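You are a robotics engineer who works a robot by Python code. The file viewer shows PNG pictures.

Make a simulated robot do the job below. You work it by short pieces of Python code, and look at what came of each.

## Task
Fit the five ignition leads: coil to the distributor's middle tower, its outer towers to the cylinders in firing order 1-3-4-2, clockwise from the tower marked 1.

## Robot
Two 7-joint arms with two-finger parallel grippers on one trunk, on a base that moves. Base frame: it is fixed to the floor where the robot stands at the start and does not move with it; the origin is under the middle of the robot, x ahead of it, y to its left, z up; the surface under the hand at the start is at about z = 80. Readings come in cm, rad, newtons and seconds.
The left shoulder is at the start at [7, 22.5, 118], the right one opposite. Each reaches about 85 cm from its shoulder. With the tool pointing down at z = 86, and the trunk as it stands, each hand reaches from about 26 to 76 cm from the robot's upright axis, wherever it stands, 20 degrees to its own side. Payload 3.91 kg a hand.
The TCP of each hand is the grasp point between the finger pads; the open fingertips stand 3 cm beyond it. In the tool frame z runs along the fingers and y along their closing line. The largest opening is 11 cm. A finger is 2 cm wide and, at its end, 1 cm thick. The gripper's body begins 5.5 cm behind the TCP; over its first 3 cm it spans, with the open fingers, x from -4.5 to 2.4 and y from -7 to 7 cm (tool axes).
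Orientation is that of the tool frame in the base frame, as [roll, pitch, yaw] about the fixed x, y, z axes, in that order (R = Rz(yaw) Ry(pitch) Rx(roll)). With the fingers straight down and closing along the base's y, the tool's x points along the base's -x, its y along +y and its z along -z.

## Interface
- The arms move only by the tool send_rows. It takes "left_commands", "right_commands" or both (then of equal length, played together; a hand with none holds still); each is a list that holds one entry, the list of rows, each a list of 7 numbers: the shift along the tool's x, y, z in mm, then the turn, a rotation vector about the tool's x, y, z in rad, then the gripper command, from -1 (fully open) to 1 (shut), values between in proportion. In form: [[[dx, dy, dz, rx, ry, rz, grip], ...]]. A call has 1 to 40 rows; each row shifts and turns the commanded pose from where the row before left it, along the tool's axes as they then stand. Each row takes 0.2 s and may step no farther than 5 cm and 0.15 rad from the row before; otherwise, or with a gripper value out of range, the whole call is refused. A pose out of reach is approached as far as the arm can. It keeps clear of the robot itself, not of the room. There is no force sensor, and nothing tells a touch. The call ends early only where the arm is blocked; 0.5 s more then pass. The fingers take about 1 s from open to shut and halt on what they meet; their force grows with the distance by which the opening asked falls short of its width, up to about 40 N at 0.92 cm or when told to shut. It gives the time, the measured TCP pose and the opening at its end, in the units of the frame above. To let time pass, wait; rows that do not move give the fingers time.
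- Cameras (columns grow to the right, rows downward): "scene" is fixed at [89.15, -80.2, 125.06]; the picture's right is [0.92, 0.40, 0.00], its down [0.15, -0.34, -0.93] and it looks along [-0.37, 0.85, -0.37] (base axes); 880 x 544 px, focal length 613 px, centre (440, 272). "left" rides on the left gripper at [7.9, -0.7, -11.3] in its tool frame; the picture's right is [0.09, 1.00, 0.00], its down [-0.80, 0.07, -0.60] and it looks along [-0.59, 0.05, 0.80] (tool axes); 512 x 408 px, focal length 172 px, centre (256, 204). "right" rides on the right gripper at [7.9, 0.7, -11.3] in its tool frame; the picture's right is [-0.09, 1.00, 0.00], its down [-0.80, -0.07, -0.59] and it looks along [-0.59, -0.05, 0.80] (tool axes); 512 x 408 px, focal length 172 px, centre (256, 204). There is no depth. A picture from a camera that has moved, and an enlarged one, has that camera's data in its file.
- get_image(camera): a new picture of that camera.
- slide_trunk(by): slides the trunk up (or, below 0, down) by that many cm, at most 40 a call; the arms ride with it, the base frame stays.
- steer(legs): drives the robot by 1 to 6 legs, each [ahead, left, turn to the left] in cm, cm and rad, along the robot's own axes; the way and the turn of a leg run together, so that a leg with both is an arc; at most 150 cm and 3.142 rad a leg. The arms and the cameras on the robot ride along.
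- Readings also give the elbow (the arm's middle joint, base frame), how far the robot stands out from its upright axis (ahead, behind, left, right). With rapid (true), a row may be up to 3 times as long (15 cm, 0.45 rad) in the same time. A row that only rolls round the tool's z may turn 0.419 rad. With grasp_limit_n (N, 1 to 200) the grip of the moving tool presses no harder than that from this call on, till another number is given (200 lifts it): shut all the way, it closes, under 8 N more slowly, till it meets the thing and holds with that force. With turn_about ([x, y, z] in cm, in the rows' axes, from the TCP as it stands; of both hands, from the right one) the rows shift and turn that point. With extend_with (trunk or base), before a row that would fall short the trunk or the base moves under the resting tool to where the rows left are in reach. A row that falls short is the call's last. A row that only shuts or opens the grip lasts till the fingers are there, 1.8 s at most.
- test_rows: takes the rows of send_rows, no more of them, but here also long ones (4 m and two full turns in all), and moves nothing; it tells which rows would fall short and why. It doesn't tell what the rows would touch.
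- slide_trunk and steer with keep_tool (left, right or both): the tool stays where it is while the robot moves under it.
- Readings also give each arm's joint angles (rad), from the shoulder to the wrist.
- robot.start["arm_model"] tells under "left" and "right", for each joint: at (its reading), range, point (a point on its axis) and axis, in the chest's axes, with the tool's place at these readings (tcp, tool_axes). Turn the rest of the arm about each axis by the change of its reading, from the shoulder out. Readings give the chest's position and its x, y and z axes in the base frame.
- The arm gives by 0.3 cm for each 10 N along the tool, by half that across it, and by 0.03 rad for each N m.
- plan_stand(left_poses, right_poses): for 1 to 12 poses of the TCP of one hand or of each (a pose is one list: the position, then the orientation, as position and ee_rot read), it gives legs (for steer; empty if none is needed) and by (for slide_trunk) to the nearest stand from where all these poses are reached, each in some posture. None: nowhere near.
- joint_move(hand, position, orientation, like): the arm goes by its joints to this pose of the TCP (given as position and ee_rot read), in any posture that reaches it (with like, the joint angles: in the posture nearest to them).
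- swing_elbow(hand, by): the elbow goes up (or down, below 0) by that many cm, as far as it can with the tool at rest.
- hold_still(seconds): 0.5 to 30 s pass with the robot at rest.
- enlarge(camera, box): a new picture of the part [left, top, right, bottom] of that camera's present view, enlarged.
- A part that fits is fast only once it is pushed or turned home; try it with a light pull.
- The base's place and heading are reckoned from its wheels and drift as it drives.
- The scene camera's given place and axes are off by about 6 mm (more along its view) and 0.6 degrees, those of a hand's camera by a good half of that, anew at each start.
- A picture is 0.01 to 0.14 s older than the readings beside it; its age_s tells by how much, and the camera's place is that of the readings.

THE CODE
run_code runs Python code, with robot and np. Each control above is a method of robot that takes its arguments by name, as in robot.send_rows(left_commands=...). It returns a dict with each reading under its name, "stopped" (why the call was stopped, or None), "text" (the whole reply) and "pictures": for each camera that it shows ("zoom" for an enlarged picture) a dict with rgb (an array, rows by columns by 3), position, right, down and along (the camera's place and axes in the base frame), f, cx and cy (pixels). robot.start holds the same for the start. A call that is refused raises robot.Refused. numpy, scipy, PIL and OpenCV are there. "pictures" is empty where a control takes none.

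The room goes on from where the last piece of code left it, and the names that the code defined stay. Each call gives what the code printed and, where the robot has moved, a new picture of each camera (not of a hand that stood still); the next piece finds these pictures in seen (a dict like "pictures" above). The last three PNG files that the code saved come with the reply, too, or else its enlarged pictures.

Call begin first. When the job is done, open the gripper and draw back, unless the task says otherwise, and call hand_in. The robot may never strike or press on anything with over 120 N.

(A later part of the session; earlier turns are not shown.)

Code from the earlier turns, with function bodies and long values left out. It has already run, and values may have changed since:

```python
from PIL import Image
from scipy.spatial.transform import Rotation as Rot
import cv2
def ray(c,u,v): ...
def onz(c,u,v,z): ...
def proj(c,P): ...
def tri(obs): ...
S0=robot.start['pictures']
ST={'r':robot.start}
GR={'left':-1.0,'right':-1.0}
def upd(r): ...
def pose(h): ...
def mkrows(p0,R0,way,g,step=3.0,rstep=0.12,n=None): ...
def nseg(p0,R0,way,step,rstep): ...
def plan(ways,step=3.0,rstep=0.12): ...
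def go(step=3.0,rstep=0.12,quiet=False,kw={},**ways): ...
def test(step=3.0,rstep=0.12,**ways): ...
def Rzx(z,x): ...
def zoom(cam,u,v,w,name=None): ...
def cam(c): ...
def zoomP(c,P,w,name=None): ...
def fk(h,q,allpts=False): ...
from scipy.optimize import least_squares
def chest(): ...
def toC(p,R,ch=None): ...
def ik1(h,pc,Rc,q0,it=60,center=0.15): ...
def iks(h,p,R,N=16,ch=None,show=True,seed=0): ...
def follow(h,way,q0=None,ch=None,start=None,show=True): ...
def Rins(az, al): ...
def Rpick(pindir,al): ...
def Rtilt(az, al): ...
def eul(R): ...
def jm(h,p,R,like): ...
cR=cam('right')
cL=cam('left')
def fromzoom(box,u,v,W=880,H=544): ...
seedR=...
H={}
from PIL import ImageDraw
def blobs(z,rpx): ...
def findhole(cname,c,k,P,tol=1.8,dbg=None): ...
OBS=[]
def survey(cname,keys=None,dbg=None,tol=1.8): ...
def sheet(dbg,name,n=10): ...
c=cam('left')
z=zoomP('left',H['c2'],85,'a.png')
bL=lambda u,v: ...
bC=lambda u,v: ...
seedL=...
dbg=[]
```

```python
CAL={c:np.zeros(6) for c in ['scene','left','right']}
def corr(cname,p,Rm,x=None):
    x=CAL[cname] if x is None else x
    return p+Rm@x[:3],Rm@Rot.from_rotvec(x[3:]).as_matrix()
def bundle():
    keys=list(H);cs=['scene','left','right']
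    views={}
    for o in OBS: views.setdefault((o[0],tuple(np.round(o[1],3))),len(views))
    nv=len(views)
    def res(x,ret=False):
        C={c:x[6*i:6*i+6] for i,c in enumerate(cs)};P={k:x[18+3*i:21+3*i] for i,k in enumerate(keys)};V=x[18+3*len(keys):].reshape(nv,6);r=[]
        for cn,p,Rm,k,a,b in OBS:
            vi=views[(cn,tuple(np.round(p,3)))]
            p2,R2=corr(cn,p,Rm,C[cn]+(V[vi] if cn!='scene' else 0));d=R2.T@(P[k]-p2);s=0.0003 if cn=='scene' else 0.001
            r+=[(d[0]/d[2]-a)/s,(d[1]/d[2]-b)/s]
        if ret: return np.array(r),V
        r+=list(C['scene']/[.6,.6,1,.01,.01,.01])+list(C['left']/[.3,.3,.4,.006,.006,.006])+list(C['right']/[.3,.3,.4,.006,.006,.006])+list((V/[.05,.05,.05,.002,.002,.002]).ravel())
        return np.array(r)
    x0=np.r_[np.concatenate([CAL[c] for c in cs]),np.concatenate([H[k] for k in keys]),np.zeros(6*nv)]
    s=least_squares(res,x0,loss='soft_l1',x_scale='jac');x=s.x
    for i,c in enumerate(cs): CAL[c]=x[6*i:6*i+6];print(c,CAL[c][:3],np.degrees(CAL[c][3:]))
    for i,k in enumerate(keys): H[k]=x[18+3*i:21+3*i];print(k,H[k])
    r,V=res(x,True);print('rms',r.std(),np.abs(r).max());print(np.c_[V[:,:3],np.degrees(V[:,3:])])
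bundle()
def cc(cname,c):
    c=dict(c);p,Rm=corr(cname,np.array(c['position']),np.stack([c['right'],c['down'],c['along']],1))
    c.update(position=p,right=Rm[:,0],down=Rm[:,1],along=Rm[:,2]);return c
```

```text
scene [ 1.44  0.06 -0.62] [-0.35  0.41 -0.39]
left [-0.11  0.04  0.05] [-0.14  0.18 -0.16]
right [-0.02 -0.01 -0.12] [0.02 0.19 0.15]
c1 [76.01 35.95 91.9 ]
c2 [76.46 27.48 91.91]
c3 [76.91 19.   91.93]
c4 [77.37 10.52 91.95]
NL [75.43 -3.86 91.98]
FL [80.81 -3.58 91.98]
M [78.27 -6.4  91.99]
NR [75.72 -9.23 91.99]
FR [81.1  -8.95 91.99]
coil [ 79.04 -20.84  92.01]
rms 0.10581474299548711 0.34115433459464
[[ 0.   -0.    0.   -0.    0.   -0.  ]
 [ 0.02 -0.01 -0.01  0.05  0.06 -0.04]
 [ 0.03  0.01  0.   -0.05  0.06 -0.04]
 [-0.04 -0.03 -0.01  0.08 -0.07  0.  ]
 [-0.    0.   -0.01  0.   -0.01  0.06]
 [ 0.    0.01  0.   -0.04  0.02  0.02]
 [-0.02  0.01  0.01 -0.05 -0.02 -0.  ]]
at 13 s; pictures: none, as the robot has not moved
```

```python
def C(c): return cc(c,cam(c))
def Z(c,P,w,name=None):
    u,v=proj(C(c),P); return cc(c,zoom(c,u,v,w,name))
sc=cc('scene',S0['scene']);r0=cc('right',S0['right']);l0=cc('left',S0['left'])
print(tri([(sc,372,407),(r0,237,151)]),tri([(sc,238,433),(r0,185,109)]),tri([(sc,430,259),(r0,460,62),(l0,258,125)]))
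wr=[([60,-24,104],Rins(60,45)),([57,-22,92],Rpick([0,-1,0],70))]
wl=[([60,18,106],Rins(-60,45)),([54,16,104],Rins(-70,35))]
follow('right',wr);follow('left',wl)
```

```text
(array([ 57.8 , -23.73,  80.91]), [0.07, 0.07]) (array([ 46.31, -34.76,  81.01]), [0.17, 0.17]) (array([43.01, 26.74, 80.99]), [0.12, 0.12, 0.24])
   right [ 60. -24. 104.] worst err 0.00 minmargin 0.56 [ 1.78  1.1  -1.7   1.56 -0.9   0.47 -1.95] elbow [ 22.25 -48.27 121.36]
   right [ 57. -22.  92.] worst err 0.00 minmargin 0.09 [ 1.92  0.26 -2.28  1.27 -1.38  0.29 -2.24] elbow [ 35.12 -28.66 127.28]
   left [ 60.  18. 106.] worst err 0.00 minmargin 0.40 [ 1.55  0.99 -1.33  1.59 -1.07  0.3  -1.9 ] elbow [ 25.13  46.54 118.6 ]
   left [ 54.  16. 104.] worst err 0.00 minmargin 0.29 [ 1.68  0.98 -1.48  1.73 -1.17  0.34 -1.92] elbow [ 25.18  46.4  120.74]
at 13 s; pictures: none, as the robot has not moved
```

```python
def best(h,p,R,ch):
    q0=[1.5,0.8,-1.6,1.5,-0.6,0,-1.7]
    q,e,m,pts=ik1(h,*toC(p,R,ch),q0,it=80);return m if e<0.3 else -e
cases=[('right',[58,-23,83],Rpick([0,-1,0],70)),('left',[55,14,83],Rpick([0,1,0],70)),('right',[46,-33,83],Rpick([0,-1,0],70)),('left',[47,50,83],Rpick([0,1,0],70)),('left',[59,55,83],Rpick([0,1,0],70)),
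 ('right',[77,-21,94],Rins(20,70)),('left',[76,-6,94],Rins(-20,70)),('left',[80,-2,94],Rins(-75,65)),('right',[80,-11,94],Rins(75,65)),('left',[74,36,95],Rins(0,70)),('left',[75,10,95],Rins(0,70))]
for dx in (0,7):
  for dz in (-5,0,5,10):
    ch=(np.array([0.46+dx,0,118+dz]),np.eye(3));print(dx,dz,np.array([best(*c,ch) for c in cases]))
print(ST['r']['stands out'],ST['r']['chest position'],ST['r']['robot x, y, heading'])
```

```text
0 -5 [ 0.12  0.13  0.07  0.05  0.    1.18  0.62 -4.58 -4.26  1.07  0.94]
0 0 [ 0.13  0.13  0.1   0.15  0.03  1.15  0.58 -5.64 -5.28  1.13  0.91]
0 5 [ 0.16  0.13  0.14  0.19  0.08  1.1   0.53 -7.06 -6.68  1.18  0.86]
0 10 [ 0.2   0.14  0.2   0.18 -7.49  0.95  0.44 -8.8  -8.41  1.13  0.8 ]
7 -5 [ 0.13  0.17  0.02 -2.62  0.03  0.87  0.76  0.65  0.7   0.77  0.8 ]
7 0 [0.14 0.16 0.06 0.08 0.04 0.94 0.74 0.56 0.6  0.83 0.86]
7 5 [0.16 0.16 0.1  0.21 0.06 1.03 0.69 0.36 0.42 0.92 0.95]
7 10 [ 0.18  0.16  0.17  0.18  0.09  1.11  0.63 -1.63 -1.34  1.04  0.95]
[74.5, 26.5, 52.3, 55.7] [0.47, 0.06, 118.47] [-0.1, 0.2, -0.005]
at 13 s; pictures: none, as the robot has not moved
```

```python
for u,v in [(77,544),(250,396),(460,215)]: print(onz(sc,u,v,80))
for u,v in [(0,92),(200,96),(405,109)]: print(onz(l0,u,v,80))
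Image.fromarray(S0['left']['rgb'][:160]).resize((1536,480),Image.LANCZOS).save('a.png')
for z in (0,15,30): print(z,onz(l0,205,55,z),onz(l0,145,5,z),onz(l0,262,5,z),onz(r0,285,35,z))
print(tri([(l0,190,51),(r0,272,35)]),tri([(l0,219,54),(r0,300,33)]))
```

```text
[ 42.75 -53.23  80.  ]
[ 41.29 -26.91  80.  ]
[36.02 61.61 80.  ]
[ 41.43 -34.29  80.  ]
[37.9  12.32 80.  ]
[35.98 62.48 80.  ]
0 [26.04 -4.26  0.  ] [  9.68 -32.46   0.  ] [ 4.27 25.61  0.  ] [25.05  0.66  0.  ]
15 [26.84 -0.81 15.  ] [ 12.4  -25.72  15.  ] [ 7.62 25.56 15.  ] [27.   -1.41 15.  ]
30 [27.65  2.63 30.  ] [ 15.12 -18.97  30.  ] [10.97 25.51 30.  ] [28.95 -3.49 30.  ]
(array([26.33, -7.7 , 16.  ]), [0.26, 0.26]) (array([26.21,  5.94, 13.18]), [0.51, 0.51])
at 13 s; pictures: a.png
```

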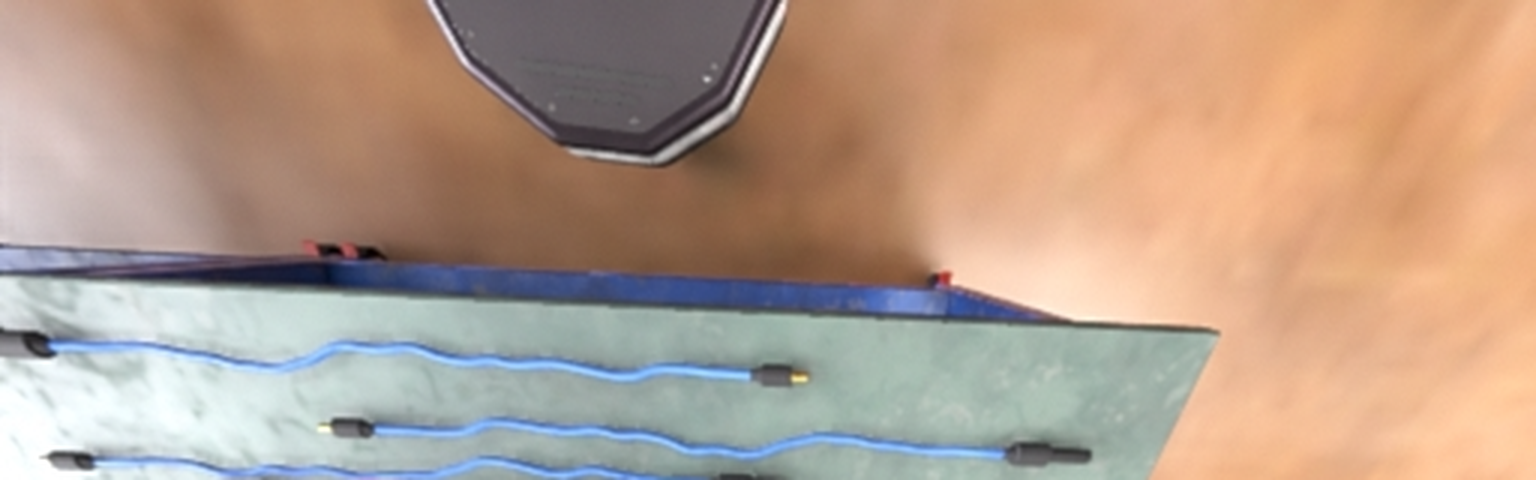

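```python
go(left=[([62,14,107],Rins(-30,62))],right=[([62,-20,106],Rins(25,62))])
r=upd(robot.steer(legs=[[6.5,0,0]]));print(r['text'])
OLD=list(OBS);HOLD={k:v.copy() for k,v in H.items()}
n0=len(OBS)
for c in ['left','right']: survey(c)
for cn,p,Rm,k,a,b in OBS[n0:]:
    p2,R2=corr(cn,p,Rm);d=R2@np.array([a,b,1]);X=p2+d*(H[k][2]-p2[2])/d[2];print(cn,k,X-H[k])
```

```text
left at [ 61.89  14.15 107.02] err [-0.11  0.15  0.02] rot err 0.007 open 11.02 q [1.274, 1.051, -1.164, 1.944, -0.674, -0.351, -1.487] elb [23.17, 47.48, 114.15]
right at [ 62.25 -19.94 105.98] err [ 0.25  0.06 -0.02] rot err 0.004 open 11.0 q [1.848, 1.178, -1.888, 1.963, -0.435, -0.264, -1.344] elb [19.93, -49.4, 121.39]
time_s: 15.7
left_position: [68.45, 14.02, 107.02]
left_ee_rot: [-3.13, -1.083, -0.537]
left_opening: 11.02
left_joint angles: [1.276, 1.051, -1.164, 1.946, -0.675, -0.349, -1.487]
left_elbow: [29.35, 47.53, 114.36]
right_position: [68.56, -19.91, 106.0]
right_ee_rot: [3.137, -1.079, 0.439]
right_opening: 11.0
right_joint angles: [1.848, 1.18, -1.888, 1.967, -0.435, -0.262, -1.346]
right_elbow: [26.41, -49.94, 121.34]
trunk travel left (down, up): [-68.0, 26.0]
robot x, y, heading: [6.54, 0.06, -0.004]
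stands out: [67.9, 26.5, 55.1, 56.8]
chest position: [6.9, 0.01, 118.45]
chest axes: [[1.0, -0.0011, -0.004], [0.0011, 1.0, 0.0002], [0.004, -0.0002, 1.0]]
left [('c1', np.float64(2.07)), ('c2', np.float64(0.74)), ('c3', np.float64(1.66)), ('c4', np.float64(1.59)), ('NL', np.float64(0.84)), ('FL', np.float64(0.81)), ('M', np.float64(0.81)), ('NR', np.float64(0.84)), ('FR', np.float64(0.81)), ('coil', np.float64(0.8))]
right [('c1', np.float64(1.8)), ('c2', np.float64(1.75)), ('c3', np.float64(1.7)), ('c4', np.float64(1.66)), ('NL', np.float64(0.82)), ('FL', np.float64(0.84)), ('M', np.float64(0.83)), ('NR', np.float64(0.83)), ('FR', np.float64(0.83)), ('coil', np.float64(0.84))]
left c1 [0.01 0.03 0.  ]
left c2 [ 0.02 -0.38  0.  ]
left c3 [ 0.04 -0.03  0.  ]
left c4 [ 0.05 -0.04  0.  ]
left NL [ 0.08 -0.09  0.  ]
left FL [ 0.1  -0.09  0.  ]
left M [ 0.09 -0.1   0.  ]
left NR [ 0.08 -0.1   0.  ]
left FR [ 0.11 -0.11  0.  ]
left coil [ 0.13 -0.12  0.  ]
right c1 [-0.06 -0.01  0.  ]
right c2 [-0.08 -0.02  0.  ]
right c3 [-0.1  -0.03  0.  ]
right c4 [-0.1  -0.03  0.  ]
right NL [-0.14 -0.01  0.  ]
right FL [-0.17 -0.01  0.  ]
right M [-0.17 -0.    0.  ]
right NR [-0.17  0.01  0.  ]
right FR [-0.18  0.01  0.  ]
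right coil [-0.2   0.05  0.  ]
at 16 s; pictures: scene, right, left, 142_zoom.png, 143_zoom.png, 144_zoom.png
```

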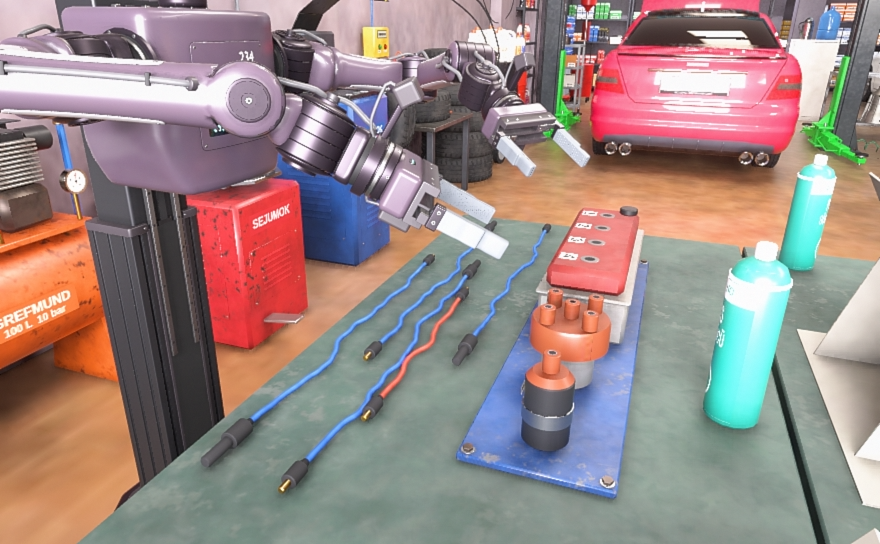

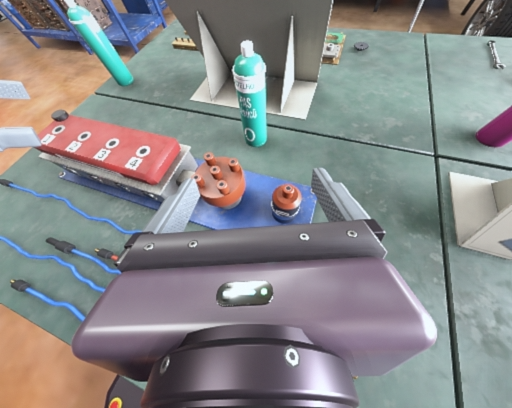

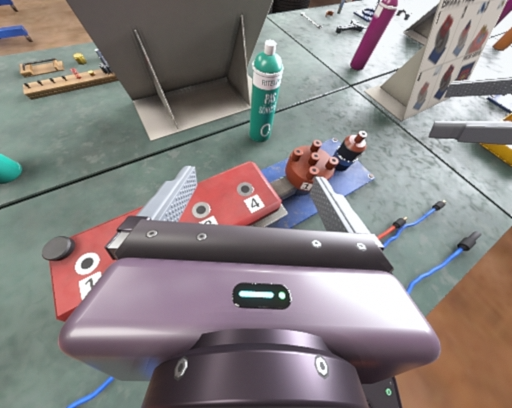

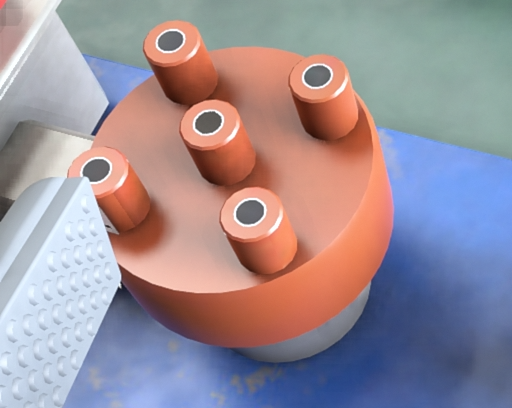

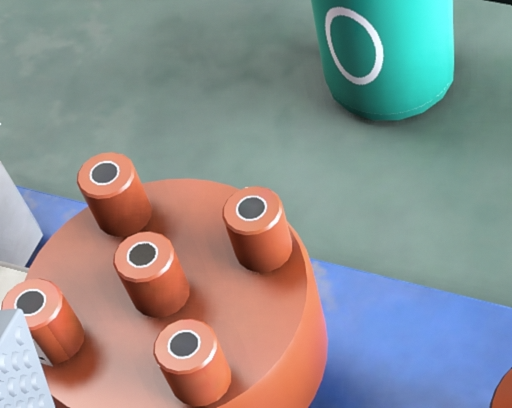

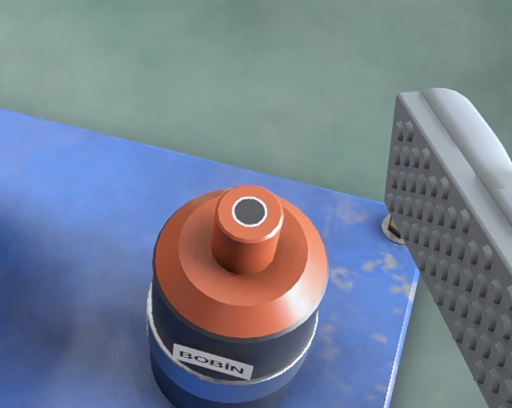

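```python
OBS[:]=OLD
wr=[([62,-24,103],Rins(60,45)),([57.8,-22,92],Rpick([0,-1,0],70))]
wl=[([60,24,106],Rins(-60,45))]
follow('right',wr);follow('left',wl)
go(left=wl);go(right=wr)
zr=Z('right',[57.8,-23.7,81],100,'a.png');zs=Z('scene',[57.8,-23.7,81],147,'b.png')
```

```text
right [ 62. -24. 103.] worst err 0.00 minmargin 0.57 [ 1.74  1.23 -1.66  1.76 -0.9   0.42 -1.92] elbow [ 25.09 -50.22 120.21]
   right [ 57.8 -22.   92. ] worst err 0.00 minmargin 0.08 [ 1.98  0.38 -2.25  1.57 -1.38  0.22 -2.08] elbow [ 40.   -32.21 128.73]
   left [ 60.  24. 106.] worst err 0.00 minmargin 0.36 [ 1.44  1.27 -1.2   1.81 -1.1   0.37 -1.93] elbow [ 24.28  50.52 117.86]
left at [ 59.95  24.07 105.94] err [-0.05  0.07 -0.06] rot err 0.004 open 11.02 q [1.395, 1.276, -1.134, 1.827, -1.114, 0.363, -1.934] elb [24.24, 50.73, 117.36]
right at [ 57.81 -22.02  91.89] err [ 0.01 -0.02 -0.11] rot err 0.003 open 11.0 q [2.018, 0.372, -2.286, 1.609, -1.346, 0.243, -2.051] elb [40.03, -32.07, 129.49]
at 21 s; pictures: scene, right, left, a.png, b.png
```

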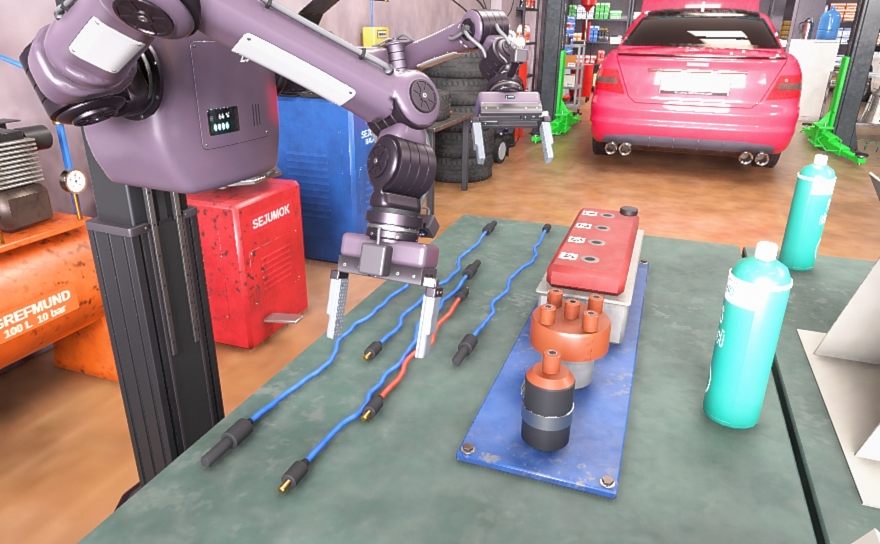

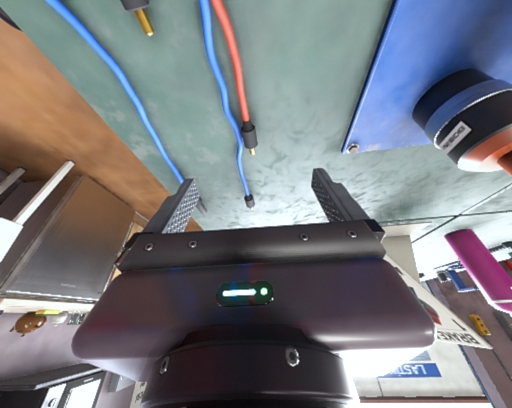

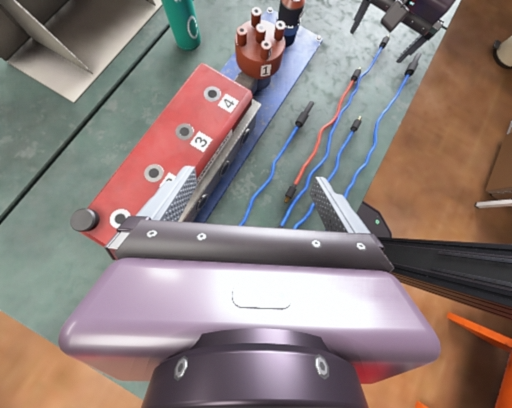

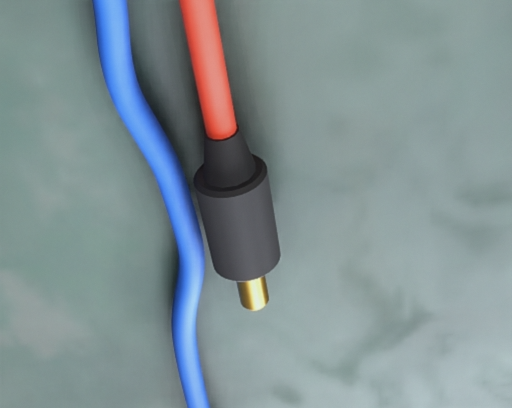

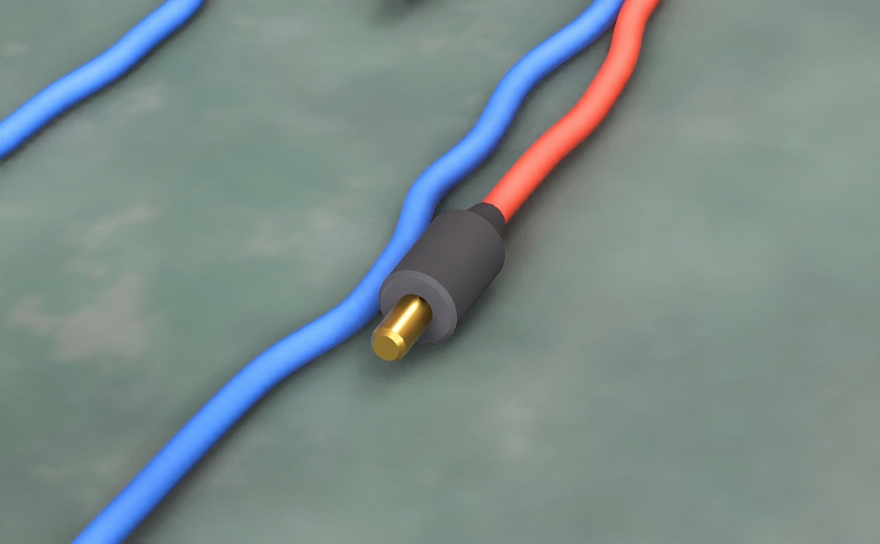

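```python
T,e=tri([(zs,386,344),(zr,254,299)]);print('tip',T,e)
N,e=tri([(zs,493,212),(zr,221,131)]);print('neck end',N,e,np.linalg.norm(N-T))
ax=(T-N)/np.linalg.norm(T-N);print(ax)
def along(c,u,v,P,a):
    p,d=ray(c,u,v);s=np.linalg.lstsq(np.c_[a,-d],p-P,rcond=None)[0];return s[0]
print('boot front',along(zs,418,307,T,-ax),'boot rear',along(zr,230,175,T,-ax))
w=(T-zs['position'])@zs['along'];print('boot dia',78/zs['f']*w,'pin',33/zs['f']*w,'cable',31/zs['f']*w)
PIN=[(0,0.35),(1.6,0.35),(1.6,0.95),(4.3,0.95),(4.3,0.6),(5.1,0.4)]
def drawplug(c,T,a,prof,im=None,col='lime'):
    im=im or Image.fromarray(c['rgb']);d=ImageDraw.Draw(im);a=np.array(a,float);u=np.cross(a,[0.3,0.5,0.8]);u/=np.linalg.norm(u);v=np.cross(a,u)
    for s,r in prof:
        pts=[tuple(proj(c,T-a*s+r*(u*np.cos(t)+v*np.sin(t)))) for t in np.linspace(0,2*np.pi,40)];d.line(pts,fill=col,width=1)
    return im
drawplug(zs,T,ax,PIN).save('a.png');drawplug(zr,T,ax,PIN).save('b.png')
```

```text
tip [ 57.74 -26.41  80.99] [0.28, 0.28]
neck end [ 57.51 -21.53  81.13] [0.33, 0.33] 4.8887830878184335
[ 0.05 -1.   -0.03]
boot front 1.503114059084204 boot rear 3.655524876771973
boot dia 1.581986543351702 pin 0.6693019991103355 cable 0.628738241588497
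at 21 s; pictures: a.png, b.png
```

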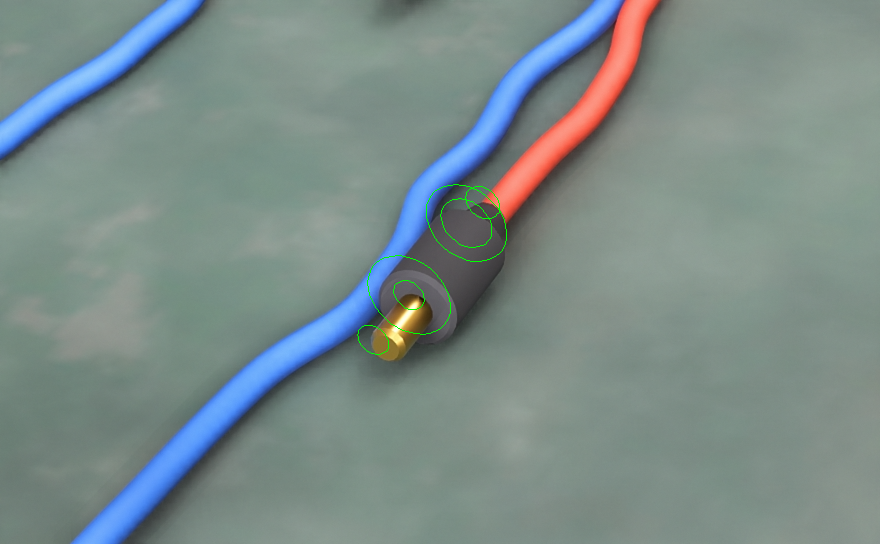

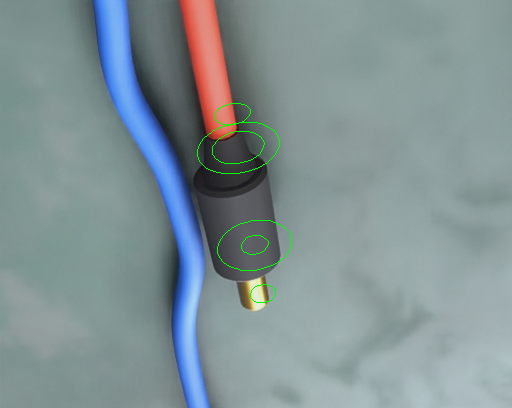

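```python
def cc(cname,c):
    c=dict(c);raw=(np.array(c['position']),np.stack([c['right'],c['down'],c['along']],1));p,Rm=corr(cname,*raw)
    c.update(position=p,right=Rm[:,0],down=Rm[:,1],along=Rm[:,2],raw=raw,name=cname);return c
def addobs(z,k,u,v): OBS.append((z['name'],z['raw'][0],z['raw'][1],k,(u-z['cx'])/z['f'],(v-z['cy'])/z['f']))
def grid(ims,name,n=2,scale=1):
    ims=[Image.fromarray(i['rgb']) if isinstance(i,dict) else i for i in ims]
    w=max(i.size[0] for i in ims);h=max(i.size[1] for i in ims);im=Image.new('RGB',(w*n,h*((len(ims)+n-1)//n)))
    for i,d in enumerate(ims): im.paste(d,(i%n*w,i//n*h))
    im.save(name)
def crop(z,P,w=240,h=240):
    u,v=proj(z,P);l=int(round(u-w/2));t=int(round(v-h/2));im=np.array(Image.fromarray(z['rgb']).crop((l,t,l+w,t+h)))
    z=dict(z);z.update(rgb=im,cx=z['cx']-l,cy=z['cy']-t);return z
def ZC(c,P,w=240,h=240): return crop(Z(c,P,147 if c=='scene' else 86),P,w,h)
sc=C('scene')
b1=onz(sc,468,447,81);b2=onz(sc,608,480,81);print(b1,b2)
pts=dict(b1=b1,Rtip=T,Btip=onz(sc,366,357,81),Ctip=onz(sc,282,489,81))
ZZ={(k,c):ZC(c,P) for c in ['scene','right','left'] for k,P in pts.items()}
grid(list(ZZ.values()),'a.png',n=4)
```

```text
[ 71.55 -26.38  81.  ] [ 86.97 -25.52  81.  ]
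at 21 s; pictures: a.png
```

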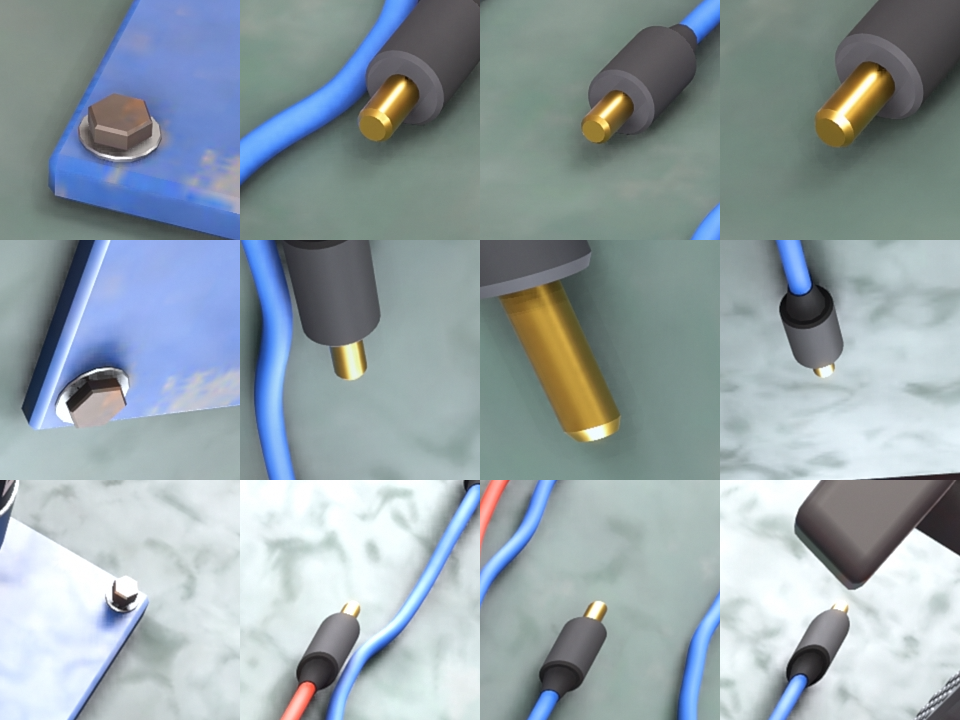

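```python
clk={('b1','scene'):(119,112),('b1','right'):(97,168),('b1','left'):(126,106),('Rtip','scene'):(133,127),('Rtip','right'):(111,132),('Rtip','left'):(112,127),
('Btip','scene'):(114,131),('Btip','right'):(115,191),('Btip','left'):(118,126),('Ctip','scene'):(111,131),('Ctip','right'):(104,132),('Ctip','left'):(121,127)}
HK=list(H)
for k,P in pts.items(): H[k]=P.copy()
for (k,c),(u,v) in clk.items(): addobs(ZZ[k,c],k,u,v)
survey('left',keys=HK)
bundle()
```

```text
left [('c2', np.float64(1.68)), ('c3', np.float64(1.64)), ('c4', np.float64(1.6)), ('NL', np.float64(0.83)), ('FL', np.float64(0.84)), ('NR', np.float64(0.81)), ('FR', np.float64(0.82))]
scene [ 1.19 -0.44 -0.89] [-0.52  0.4  -0.34]
left [-0.02  0.03 -0.24] [-0.12  0.42 -0.23]
right [ 0.08 -0.02 -0.56] [-0.04  0.35  0.12]
c1 [75.84 35.77 92.08]
c2 [76.29 27.28 92.12]
c3 [76.74 18.8  92.16]
c4 [77.21 10.32 92.2 ]
NL [75.26 -4.09 92.28]
FL [80.64 -3.8  92.28]
M [78.1  -6.63 92.3 ]
NR [75.55 -9.47 92.31]
FR [80.93 -9.19 92.31]
coil [ 78.86 -21.09  92.38]
b1 [ 71.44 -26.89  81.74]
Rtip [ 57.72 -26.46  81.09]
Btip [ 50.64 -13.67  81.01]
Ctip [ 56.16 -40.78  81.19]
rms 0.16434078401196017 0.957277264094003
[[ 0.    0.   -0.    0.   -0.    0.  ]
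 [ 0.03 -0.01 -0.01  0.04  0.08 -0.05]
 [ 0.01  0.03  0.01 -0.21  0.01 -0.01]
 [-0.02 -0.02  0.01  0.04 -0.07  0.01]
 [-0.01  0.01 -0.   -0.02 -0.01  0.04]
 [ 0.04 -0.03  0.01  0.04  0.07  0.02]
 [-0.06  0.02  0.   -0.1  -0.08 -0.02]
 [ 0.02 -0.02  0.01  0.06  0.03  0.04]
 [-0.03  0.02 -0.04  0.02  0.01 -0.05]]
at 21 s; pictures: 185_zoom.png, 186_zoom.png, 187_zoom.png
```

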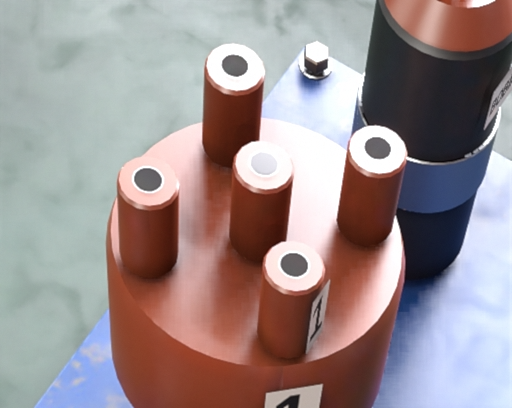

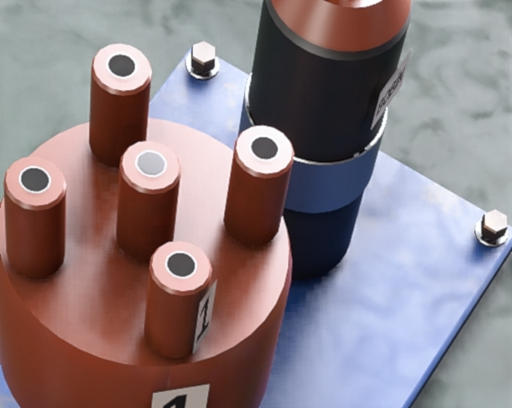

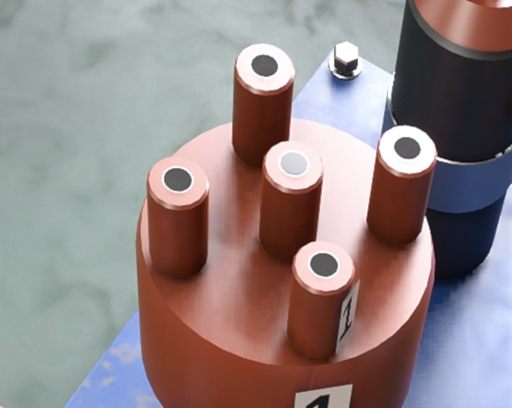

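```python
def tool2w(h,p): P,R=pose(h);return P+R@np.array(p,float)
def mark(z,Ps,col='lime',im=None):
    im=im or Image.fromarray(z['rgb']);d=ImageDraw.Draw(im)
    for P in Ps:
        u,v=proj(z,P);d.line([u-4,v,u+4,v],fill=col);d.line([u,v-4,u,v+4],fill=col)
    return im
ims=[]
for h,c in [('right','right'),('left','left'),('right','scene'),('right','left')]:
    for s in (-1,1):
        z=ZC(c,tool2w(h,[0,5.5*s,2]),300,300)
        ims.append(mark(z,[tool2w(h,[x,5.5*s,zz]) for x in (-1,1) for zz in (3,0)]))
grid(ims,'a.png',n=4)
```

```text
at 21 s; pictures: a.png
```

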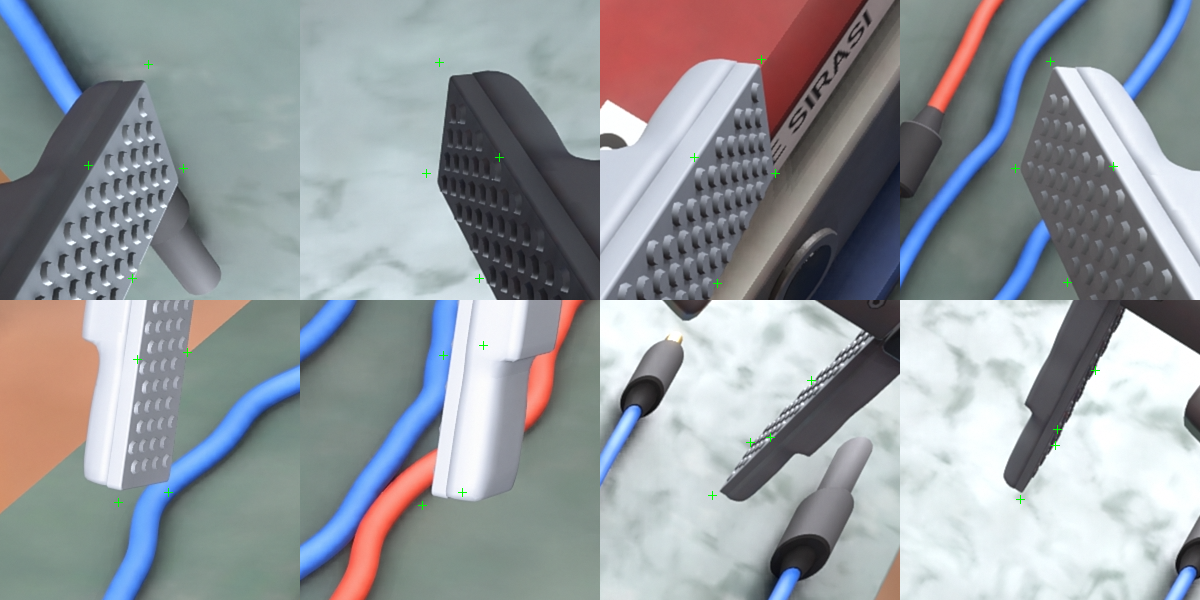

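```python
FOBS=[]
zz={}
for h,c in [('right','right'),('left','left'),('right','scene'),('right','left')]:
    for s in (-1,1): zz[h,c,s]=ZC(c,tool2w(h,[0,5.5*s,2]),300,300)
for (h,c,s,x),(u,v) in {('right','right',-1,1):(143,80),('right','right',-1,-1):(178,183),('right','right',1,1):(150,75),('right','right',1,-1):(138,184),
 ('left','left',-1,1):(160,64),('left','left',-1,-1):(172,176),('left','left',1,1):(156,66),('left','left',1,-1):(122,171),
 ('right','scene',-1,-1):(123,189),('right','scene',-1,1):(169,181),('right','scene',1,-1):(133,197),('right','left',-1,1):(121,191),('right','left',1,1):(121,192)}.items():
    z=zz[h,c,s];FOBS.append((c,z['raw'][0],z['raw'][1],h,pose(h),s,x,(u-z['cx'])/z['f'],(v-z['cy'])/z['f']))
FP=np.array([1.0,5.5,3.0])
def bundle():
    global FP
    keys=list(H);cs=['scene','left','right'];views={}
    for o in OBS: views.setdefault((o[0],tuple(np.round(o[1],3))),len(views))
    nv=len(views)
    def res(x,ret=False):
        F=x[-3:];x=x[:-3]
        Cc={c:x[6*i:6*i+6] for i,c in enumerate(cs)};P={k:x[18+3*i:21+3*i] for i,k in enumerate(keys)};V=x[18+3*len(keys):].reshape(nv,6);r=[]
        for cn,p,Rm,k,a,b in OBS:
            vi=views[(cn,tuple(np.round(p,3)))]
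            p2,R2=corr(cn,p,Rm,Cc[cn]+(V[vi] if cn!='scene' else 0));d=R2.T@(P[k]-p2);s=(0.0002 if cn=='scene' else 0.0006)*(1 if k in HK else 3)
            r+=[(d[0]/d[2]-a)/s,(d[1]/d[2]-b)/s]
        rf=[]
        for cn,p,Rm,h,(Pt,Rt),s,xx,a,b in FOBS:
            p2,R2=corr(cn,p,Rm,Cc[cn]);d=R2.T@(Pt+Rt@(F*[xx,s,1])-p2);sg=(0.04 if cn==h else 0.15)/d[2]
            rf+=[(d[0]/d[2]-a)/sg,(d[1]/d[2]-b)/sg]
        if ret: return np.array(r),V,np.array(rf)
        r+=rf+list((F-[1,5.5,3])/[.05,.07,.1])
        r+=list(Cc['scene']/[.6,.6,1,.01,.01,.01])+list(Cc['left']/[.3,.3,.4,.006,.006,.006])+list(Cc['right']/[.3,.3,.4,.006,.006,.006])+list((V/[.08,.08,.08,.003,.003,.003]).ravel())
        return np.array(r)
    x0=np.r_[np.concatenate([CAL[c] for c in cs]),np.concatenate([H[k] for k in keys]),np.zeros(6*nv),FP]
    s=least_squares(res,x0,x_scale='jac');x=s.x;FP=x[-3:]
    for i,c in enumerate(cs): CAL[c]=x[6*i:6*i+6];print(c,CAL[c][:3],np.degrees(CAL[c][3:]))
    for i,k in enumerate(keys): H[k]=x[18+3*i:21+3*i];print(k,H[k])
    r,V,rf=res(x,True);print('rms',r.std(),np.abs(r).max(),rf,FP);print(np.c_[V[:,:3],np.degrees(V[:,3:])])
bundle()
```

```text
scene [ 1.12 -0.35 -1.01] [-0.48  0.45 -0.46]
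left [-0.01  0.05 -0.33] [-0.17  0.29 -0.19]
right [ 0.07 -0.16 -0.53] [-0.07  0.25  0.19]
c1 [75.87 35.88 92.13]
c2 [76.32 27.39 92.16]
c3 [76.77 18.89 92.19]
c4 [77.23 10.4  92.21]
NL [75.28 -4.01 92.27]
FL [80.67 -3.73 92.27]
M [78.12 -6.56 92.28]
NR [75.57 -9.4  92.29]
FR [80.95 -9.12 92.28]
coil [ 78.88 -21.03  92.32]
b1 [ 71.46 -26.85  81.65]
Rtip [ 57.72 -26.43  80.98]
Btip [ 50.65 -13.62  80.91]
Ctip [ 56.15 -40.78  81.06]
rms 0.17427578287859088 0.7002697774448804 [ 0.49 -0.5   0.31 -0.94 -0.24  0.07 -0.65  0.15 -0.83 -0.09  0.17  0.24  0.61  0.17  0.26  0.03 -0.75  0.26 -0.33  0.04 -0.88 -0.18 -0.43 -0.15  0.4   0.2 ] [0.98 5.56 2.83]
[[ 0.   -0.   -0.    0.   -0.   -0.  ]
 [ 0.05  0.03 -0.03 -0.06  0.07 -0.09]
 [ 0.01  0.03 -0.   -0.09  0.   -0.02]
 [-0.04 -0.05  0.03  0.1  -0.06  0.03]
 [-0.01  0.06 -0.04 -0.12  0.    0.04]
 [ 0.06 -0.06  0.06  0.03  0.04  0.03]
 [-0.05  0.1  -0.01 -0.16 -0.1  -0.01]
 [ 0.03 -0.   -0.01  0.06  0.11 -0.01]
 [-0.05  0.03 -0.03 -0.    0.06 -0.08]]
at 21 s; pictures: 215_zoom.png, 217_zoom.png, 219_zoom.png
```

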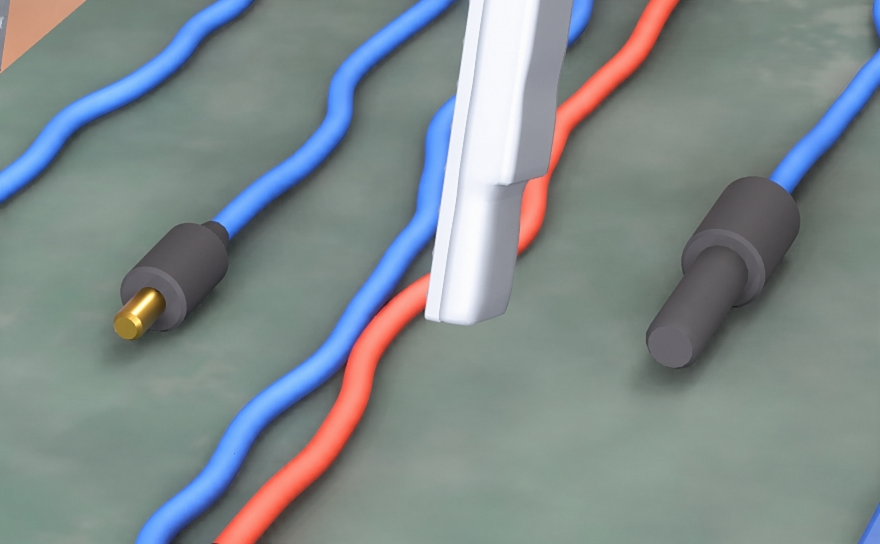

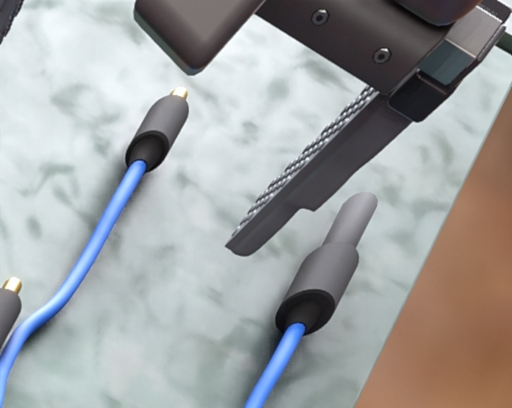

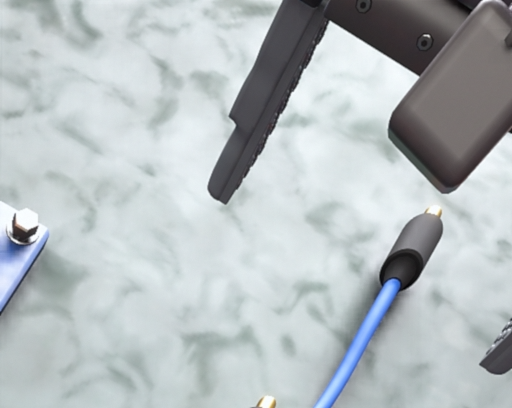

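```python
T=H['Rtip'];zs=ZC('scene',T+[0,2,0],400,400);zr=ZC('right',T+[0,2,0],400,400);zl=ZC('left',T+[0,2,0],400,400)
PIN=[(0,0.33),(1.6,0.33),(1.6,0.88),(4.1,0.88),(4.1,0.6),(4.9,0.38)]
ax=np.array([0.05,-1,0.0]);ax/=np.linalg.norm(ax)
sc=C('scene');TD=onz(sc,457,361,81.1);print(TD)
z2=[ZC(c,TD+[0,3,0],400,400) for c in ['scene','left']]
grid([drawplug(z,T,ax,PIN) for z in (zs,zr,zl)]+z2,'a.png',n=3)
```

```text
[63.07 -9.04 81.1 ]
at 21 s; pictures: a.png
```

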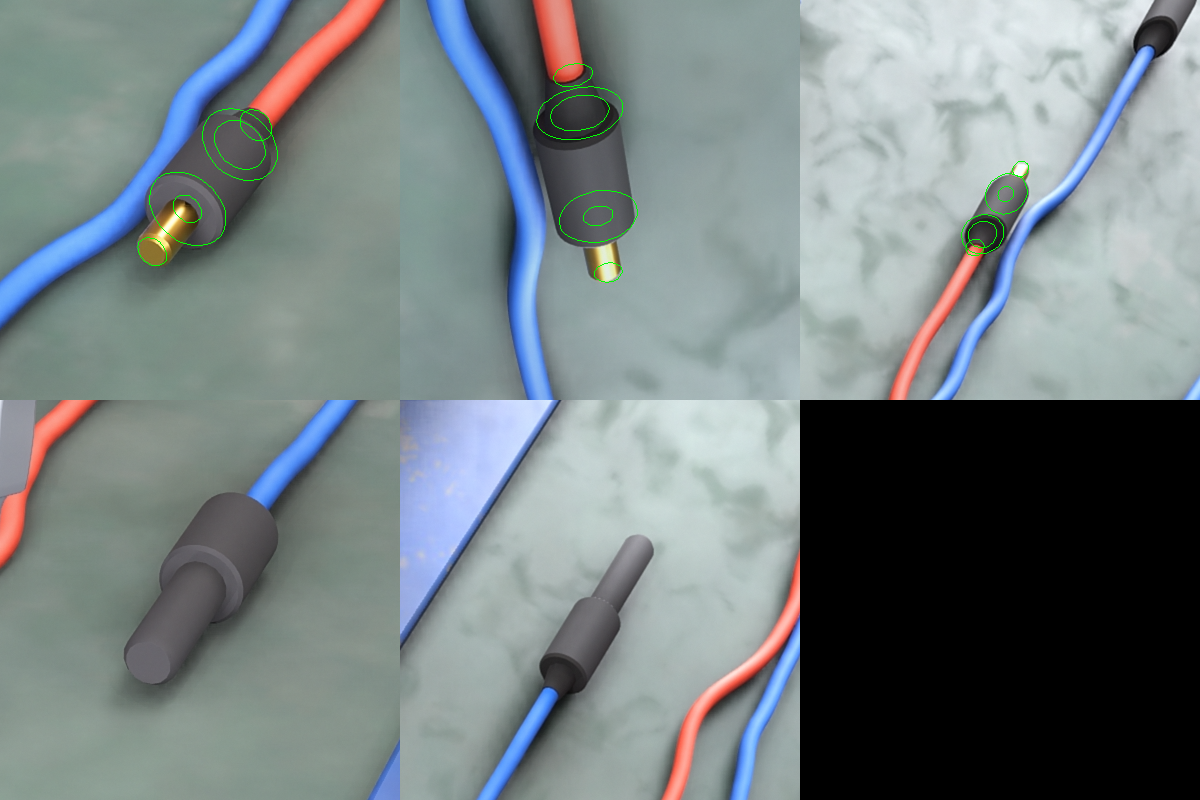

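```python
PIN=[(0,0.33),(1.55,0.35),(1.55,0.85),(3.9,0.85),(3.9,0.6),(4.7,0.38)]
TD,e=tri([(z2[0],148,262),(z2[1],239,148)]);print(TD,e)
ND=onz(z2[1],151,291,TD[2]);aD=(TD-ND)/np.linalg.norm(TD-ND);print(ND,aD,np.linalg.norm(TD-ND))
print(along(z2[0],202,184,TD,-aD),along(z2[1],163,273,TD,-aD))
BIG=[(0,0.62),(3.6,0.62),(3.6,1.1),(6.9,1.1),(6.9,0.7),(8.0,0.38)]
ims=[drawplug(z,TD,aD,BIG) for z in z2]
T2=onz(C('left'),287,201,81);print(T2)
z3=[ZC(c,T2+[0,-1.5,0],400,400) for c in ['scene','left']]
grid(ims+z3,'a.png',n=2)
```

```text
[62.99 -9.23 81.04] [0.0, 0.0]
[62.61 -1.3  81.04] [ 0.05 -1.    0.  ] 7.941553293002012
4.083100757796814 6.944324454416966
[54.77 15.82 81.  ]
at 21 s; pictures: a.png
```

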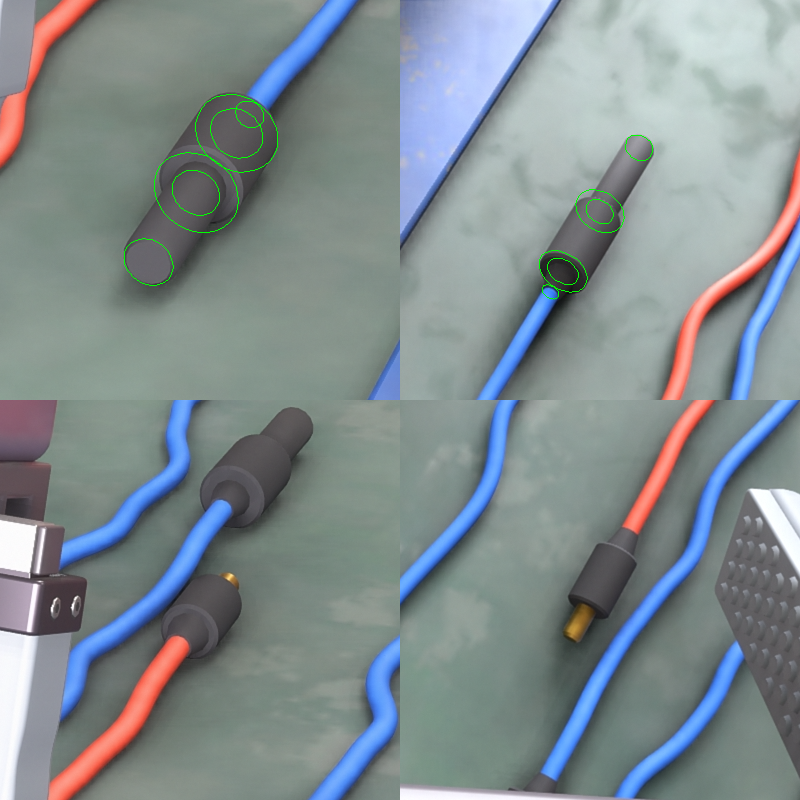

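```python
BIG=[(0,0.6),(4.0,0.63),(4.0,1.05),(7.0,1.05),(7.0,0.7),(8.0,0.38)]
def gv(w): return float(np.clip(1-2*w/11,-1,1))
def grip(h,w,n=2,**kw):
    GR[h]=1.0 if w is None else gv(w)
    r=upd(robot.send_rows(**{h+'_commands':[[[0,0,0,0,0,0,GR[h]]]*n]},**kw));print(h,'opening',r[h+'_opening'],r['stopped']);return r
def settle(tol=0.06,rtol=0.004,n=3,quiet=False,**tg):
    for i in range(n):
        bad={h:[t] for h,t in tg.items() if np.linalg.norm(pose(h)[0]-t[0])>tol or np.linalg.norm(Rot.from_matrix(pose(h)[1].T@t[1]).as_rotvec())>rtol}
        if not bad: break
        go(quiet=True,**bad)
    if not quiet:
        for h,t in tg.items(): print(h,'err',pose(h)[0]-t[0])
ZG=2.45
def pickpose(T,a,s,al=70,zg=ZG):
    R=Rpick(a,al);G=np.array(T)-np.array(a)*s;return G-R[:,2]*zg,R
aR=np.array([0.055,-1,0]);aR/=np.linalg.norm(aR)
pR,RR=pickpose(H['Rtip']+[-0.03,0,0],aR,3.0);print(pR)
grip('right',4.0)
go(right=[(pR+[0,0,2.5],RR)])
zs=ZC('scene',H['Rtip']+[0,2,0.5],500,400);zr=Z('right',H['Rtip']+[0,3,0],140)
grid([drawplug(z,H['Rtip'],aR,PIN) for z in (zs,zr)],'a.png')
```

```text
[ 57.48 -22.59  83.28]
right opening 3.98 None
right at [ 57.4  -22.61  85.95] err [-0.08 -0.02  0.17] rot err 0.005 open 3.98 q [1.901, 0.37, -2.332, 1.59, -1.244, 0.138, -2.07] elb [40.79, -32.0, 126.35]
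at 25 s; pictures: scene, right, a.png
```

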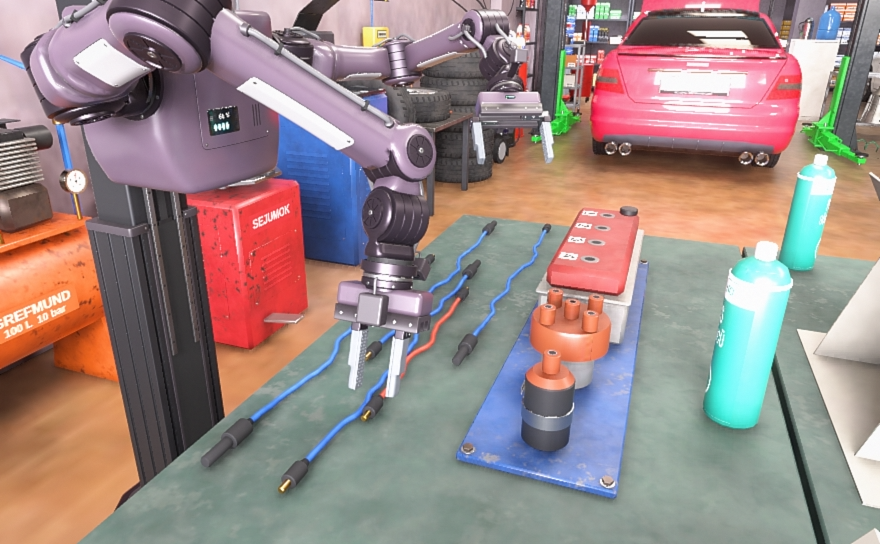

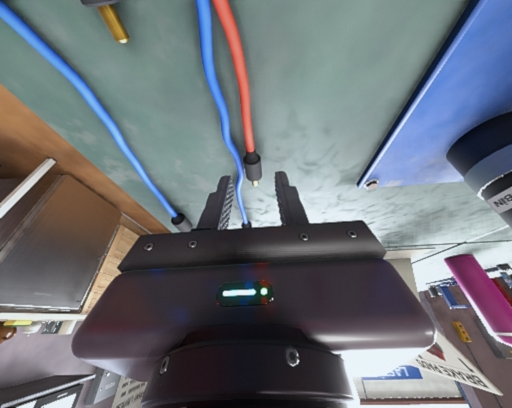

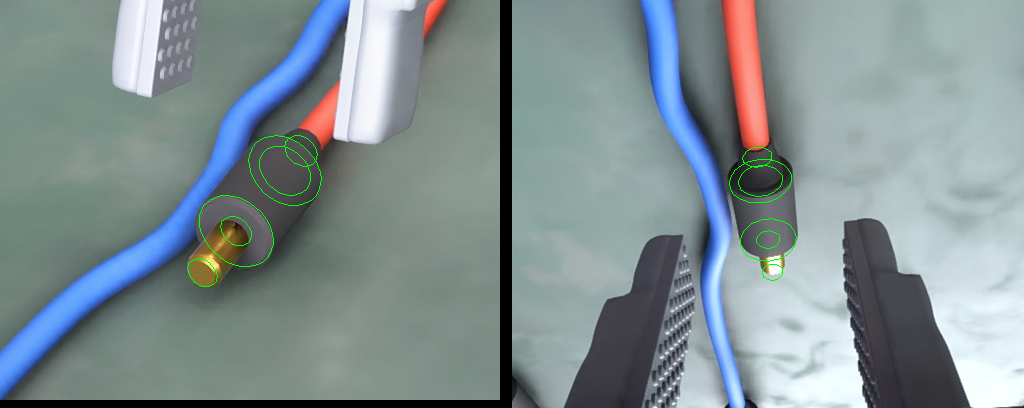

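```python
go(right=[(pR+[0,0,0.85],RR)],step=1.0)
settle(right=(pR+[0,0,0.85],RR))
yv=RR[:,1];print(yv)
go(right=[(pR+[0,0,0.85]+yv*3.2,RR)],step=0.6)
go(right=[(pR+[0,0,0.85]+yv*2.2,RR)],step=0.6)
Tn=H['Rtip']+yv*2.1
zs=ZC('scene',Tn+[0,2,0.5],500,400);zr=Z('right',Tn+[0,3,0],140)
grid([drawplug(z,Tn,aR,PIN) for z in (zs,zr)],'a.png')
```

```text
right at [ 57.56 -22.72  83.99] err [ 0.08 -0.13 -0.14] rot err 0.007 open 3.98 q [1.861, 0.361, -2.342, 1.566, -1.215, 0.11, -2.065] elb [41.44, -31.79, 125.18]
right err [-0.06  0.04  0.1 ]
[1.   0.05 0.  ]
right at [ 60.65 -22.49  84.15] err [-0.02 -0.07  0.02] rot err 0.007 open 4.0 q [1.829, 0.298, -2.347, 1.407, -1.216, 0.171, -2.143] elb [41.82, -30.03, 124.5]
right at [ 59.69 -22.53  84.06] err [ 0.02 -0.06 -0.07] rot err 0.007 open 3.95 q [1.84, 0.318, -2.344, 1.459, -1.216, 0.148, -2.124] elb [41.79, -30.75, 125.0]
at 29 s; pictures: scene, right, a.png
```

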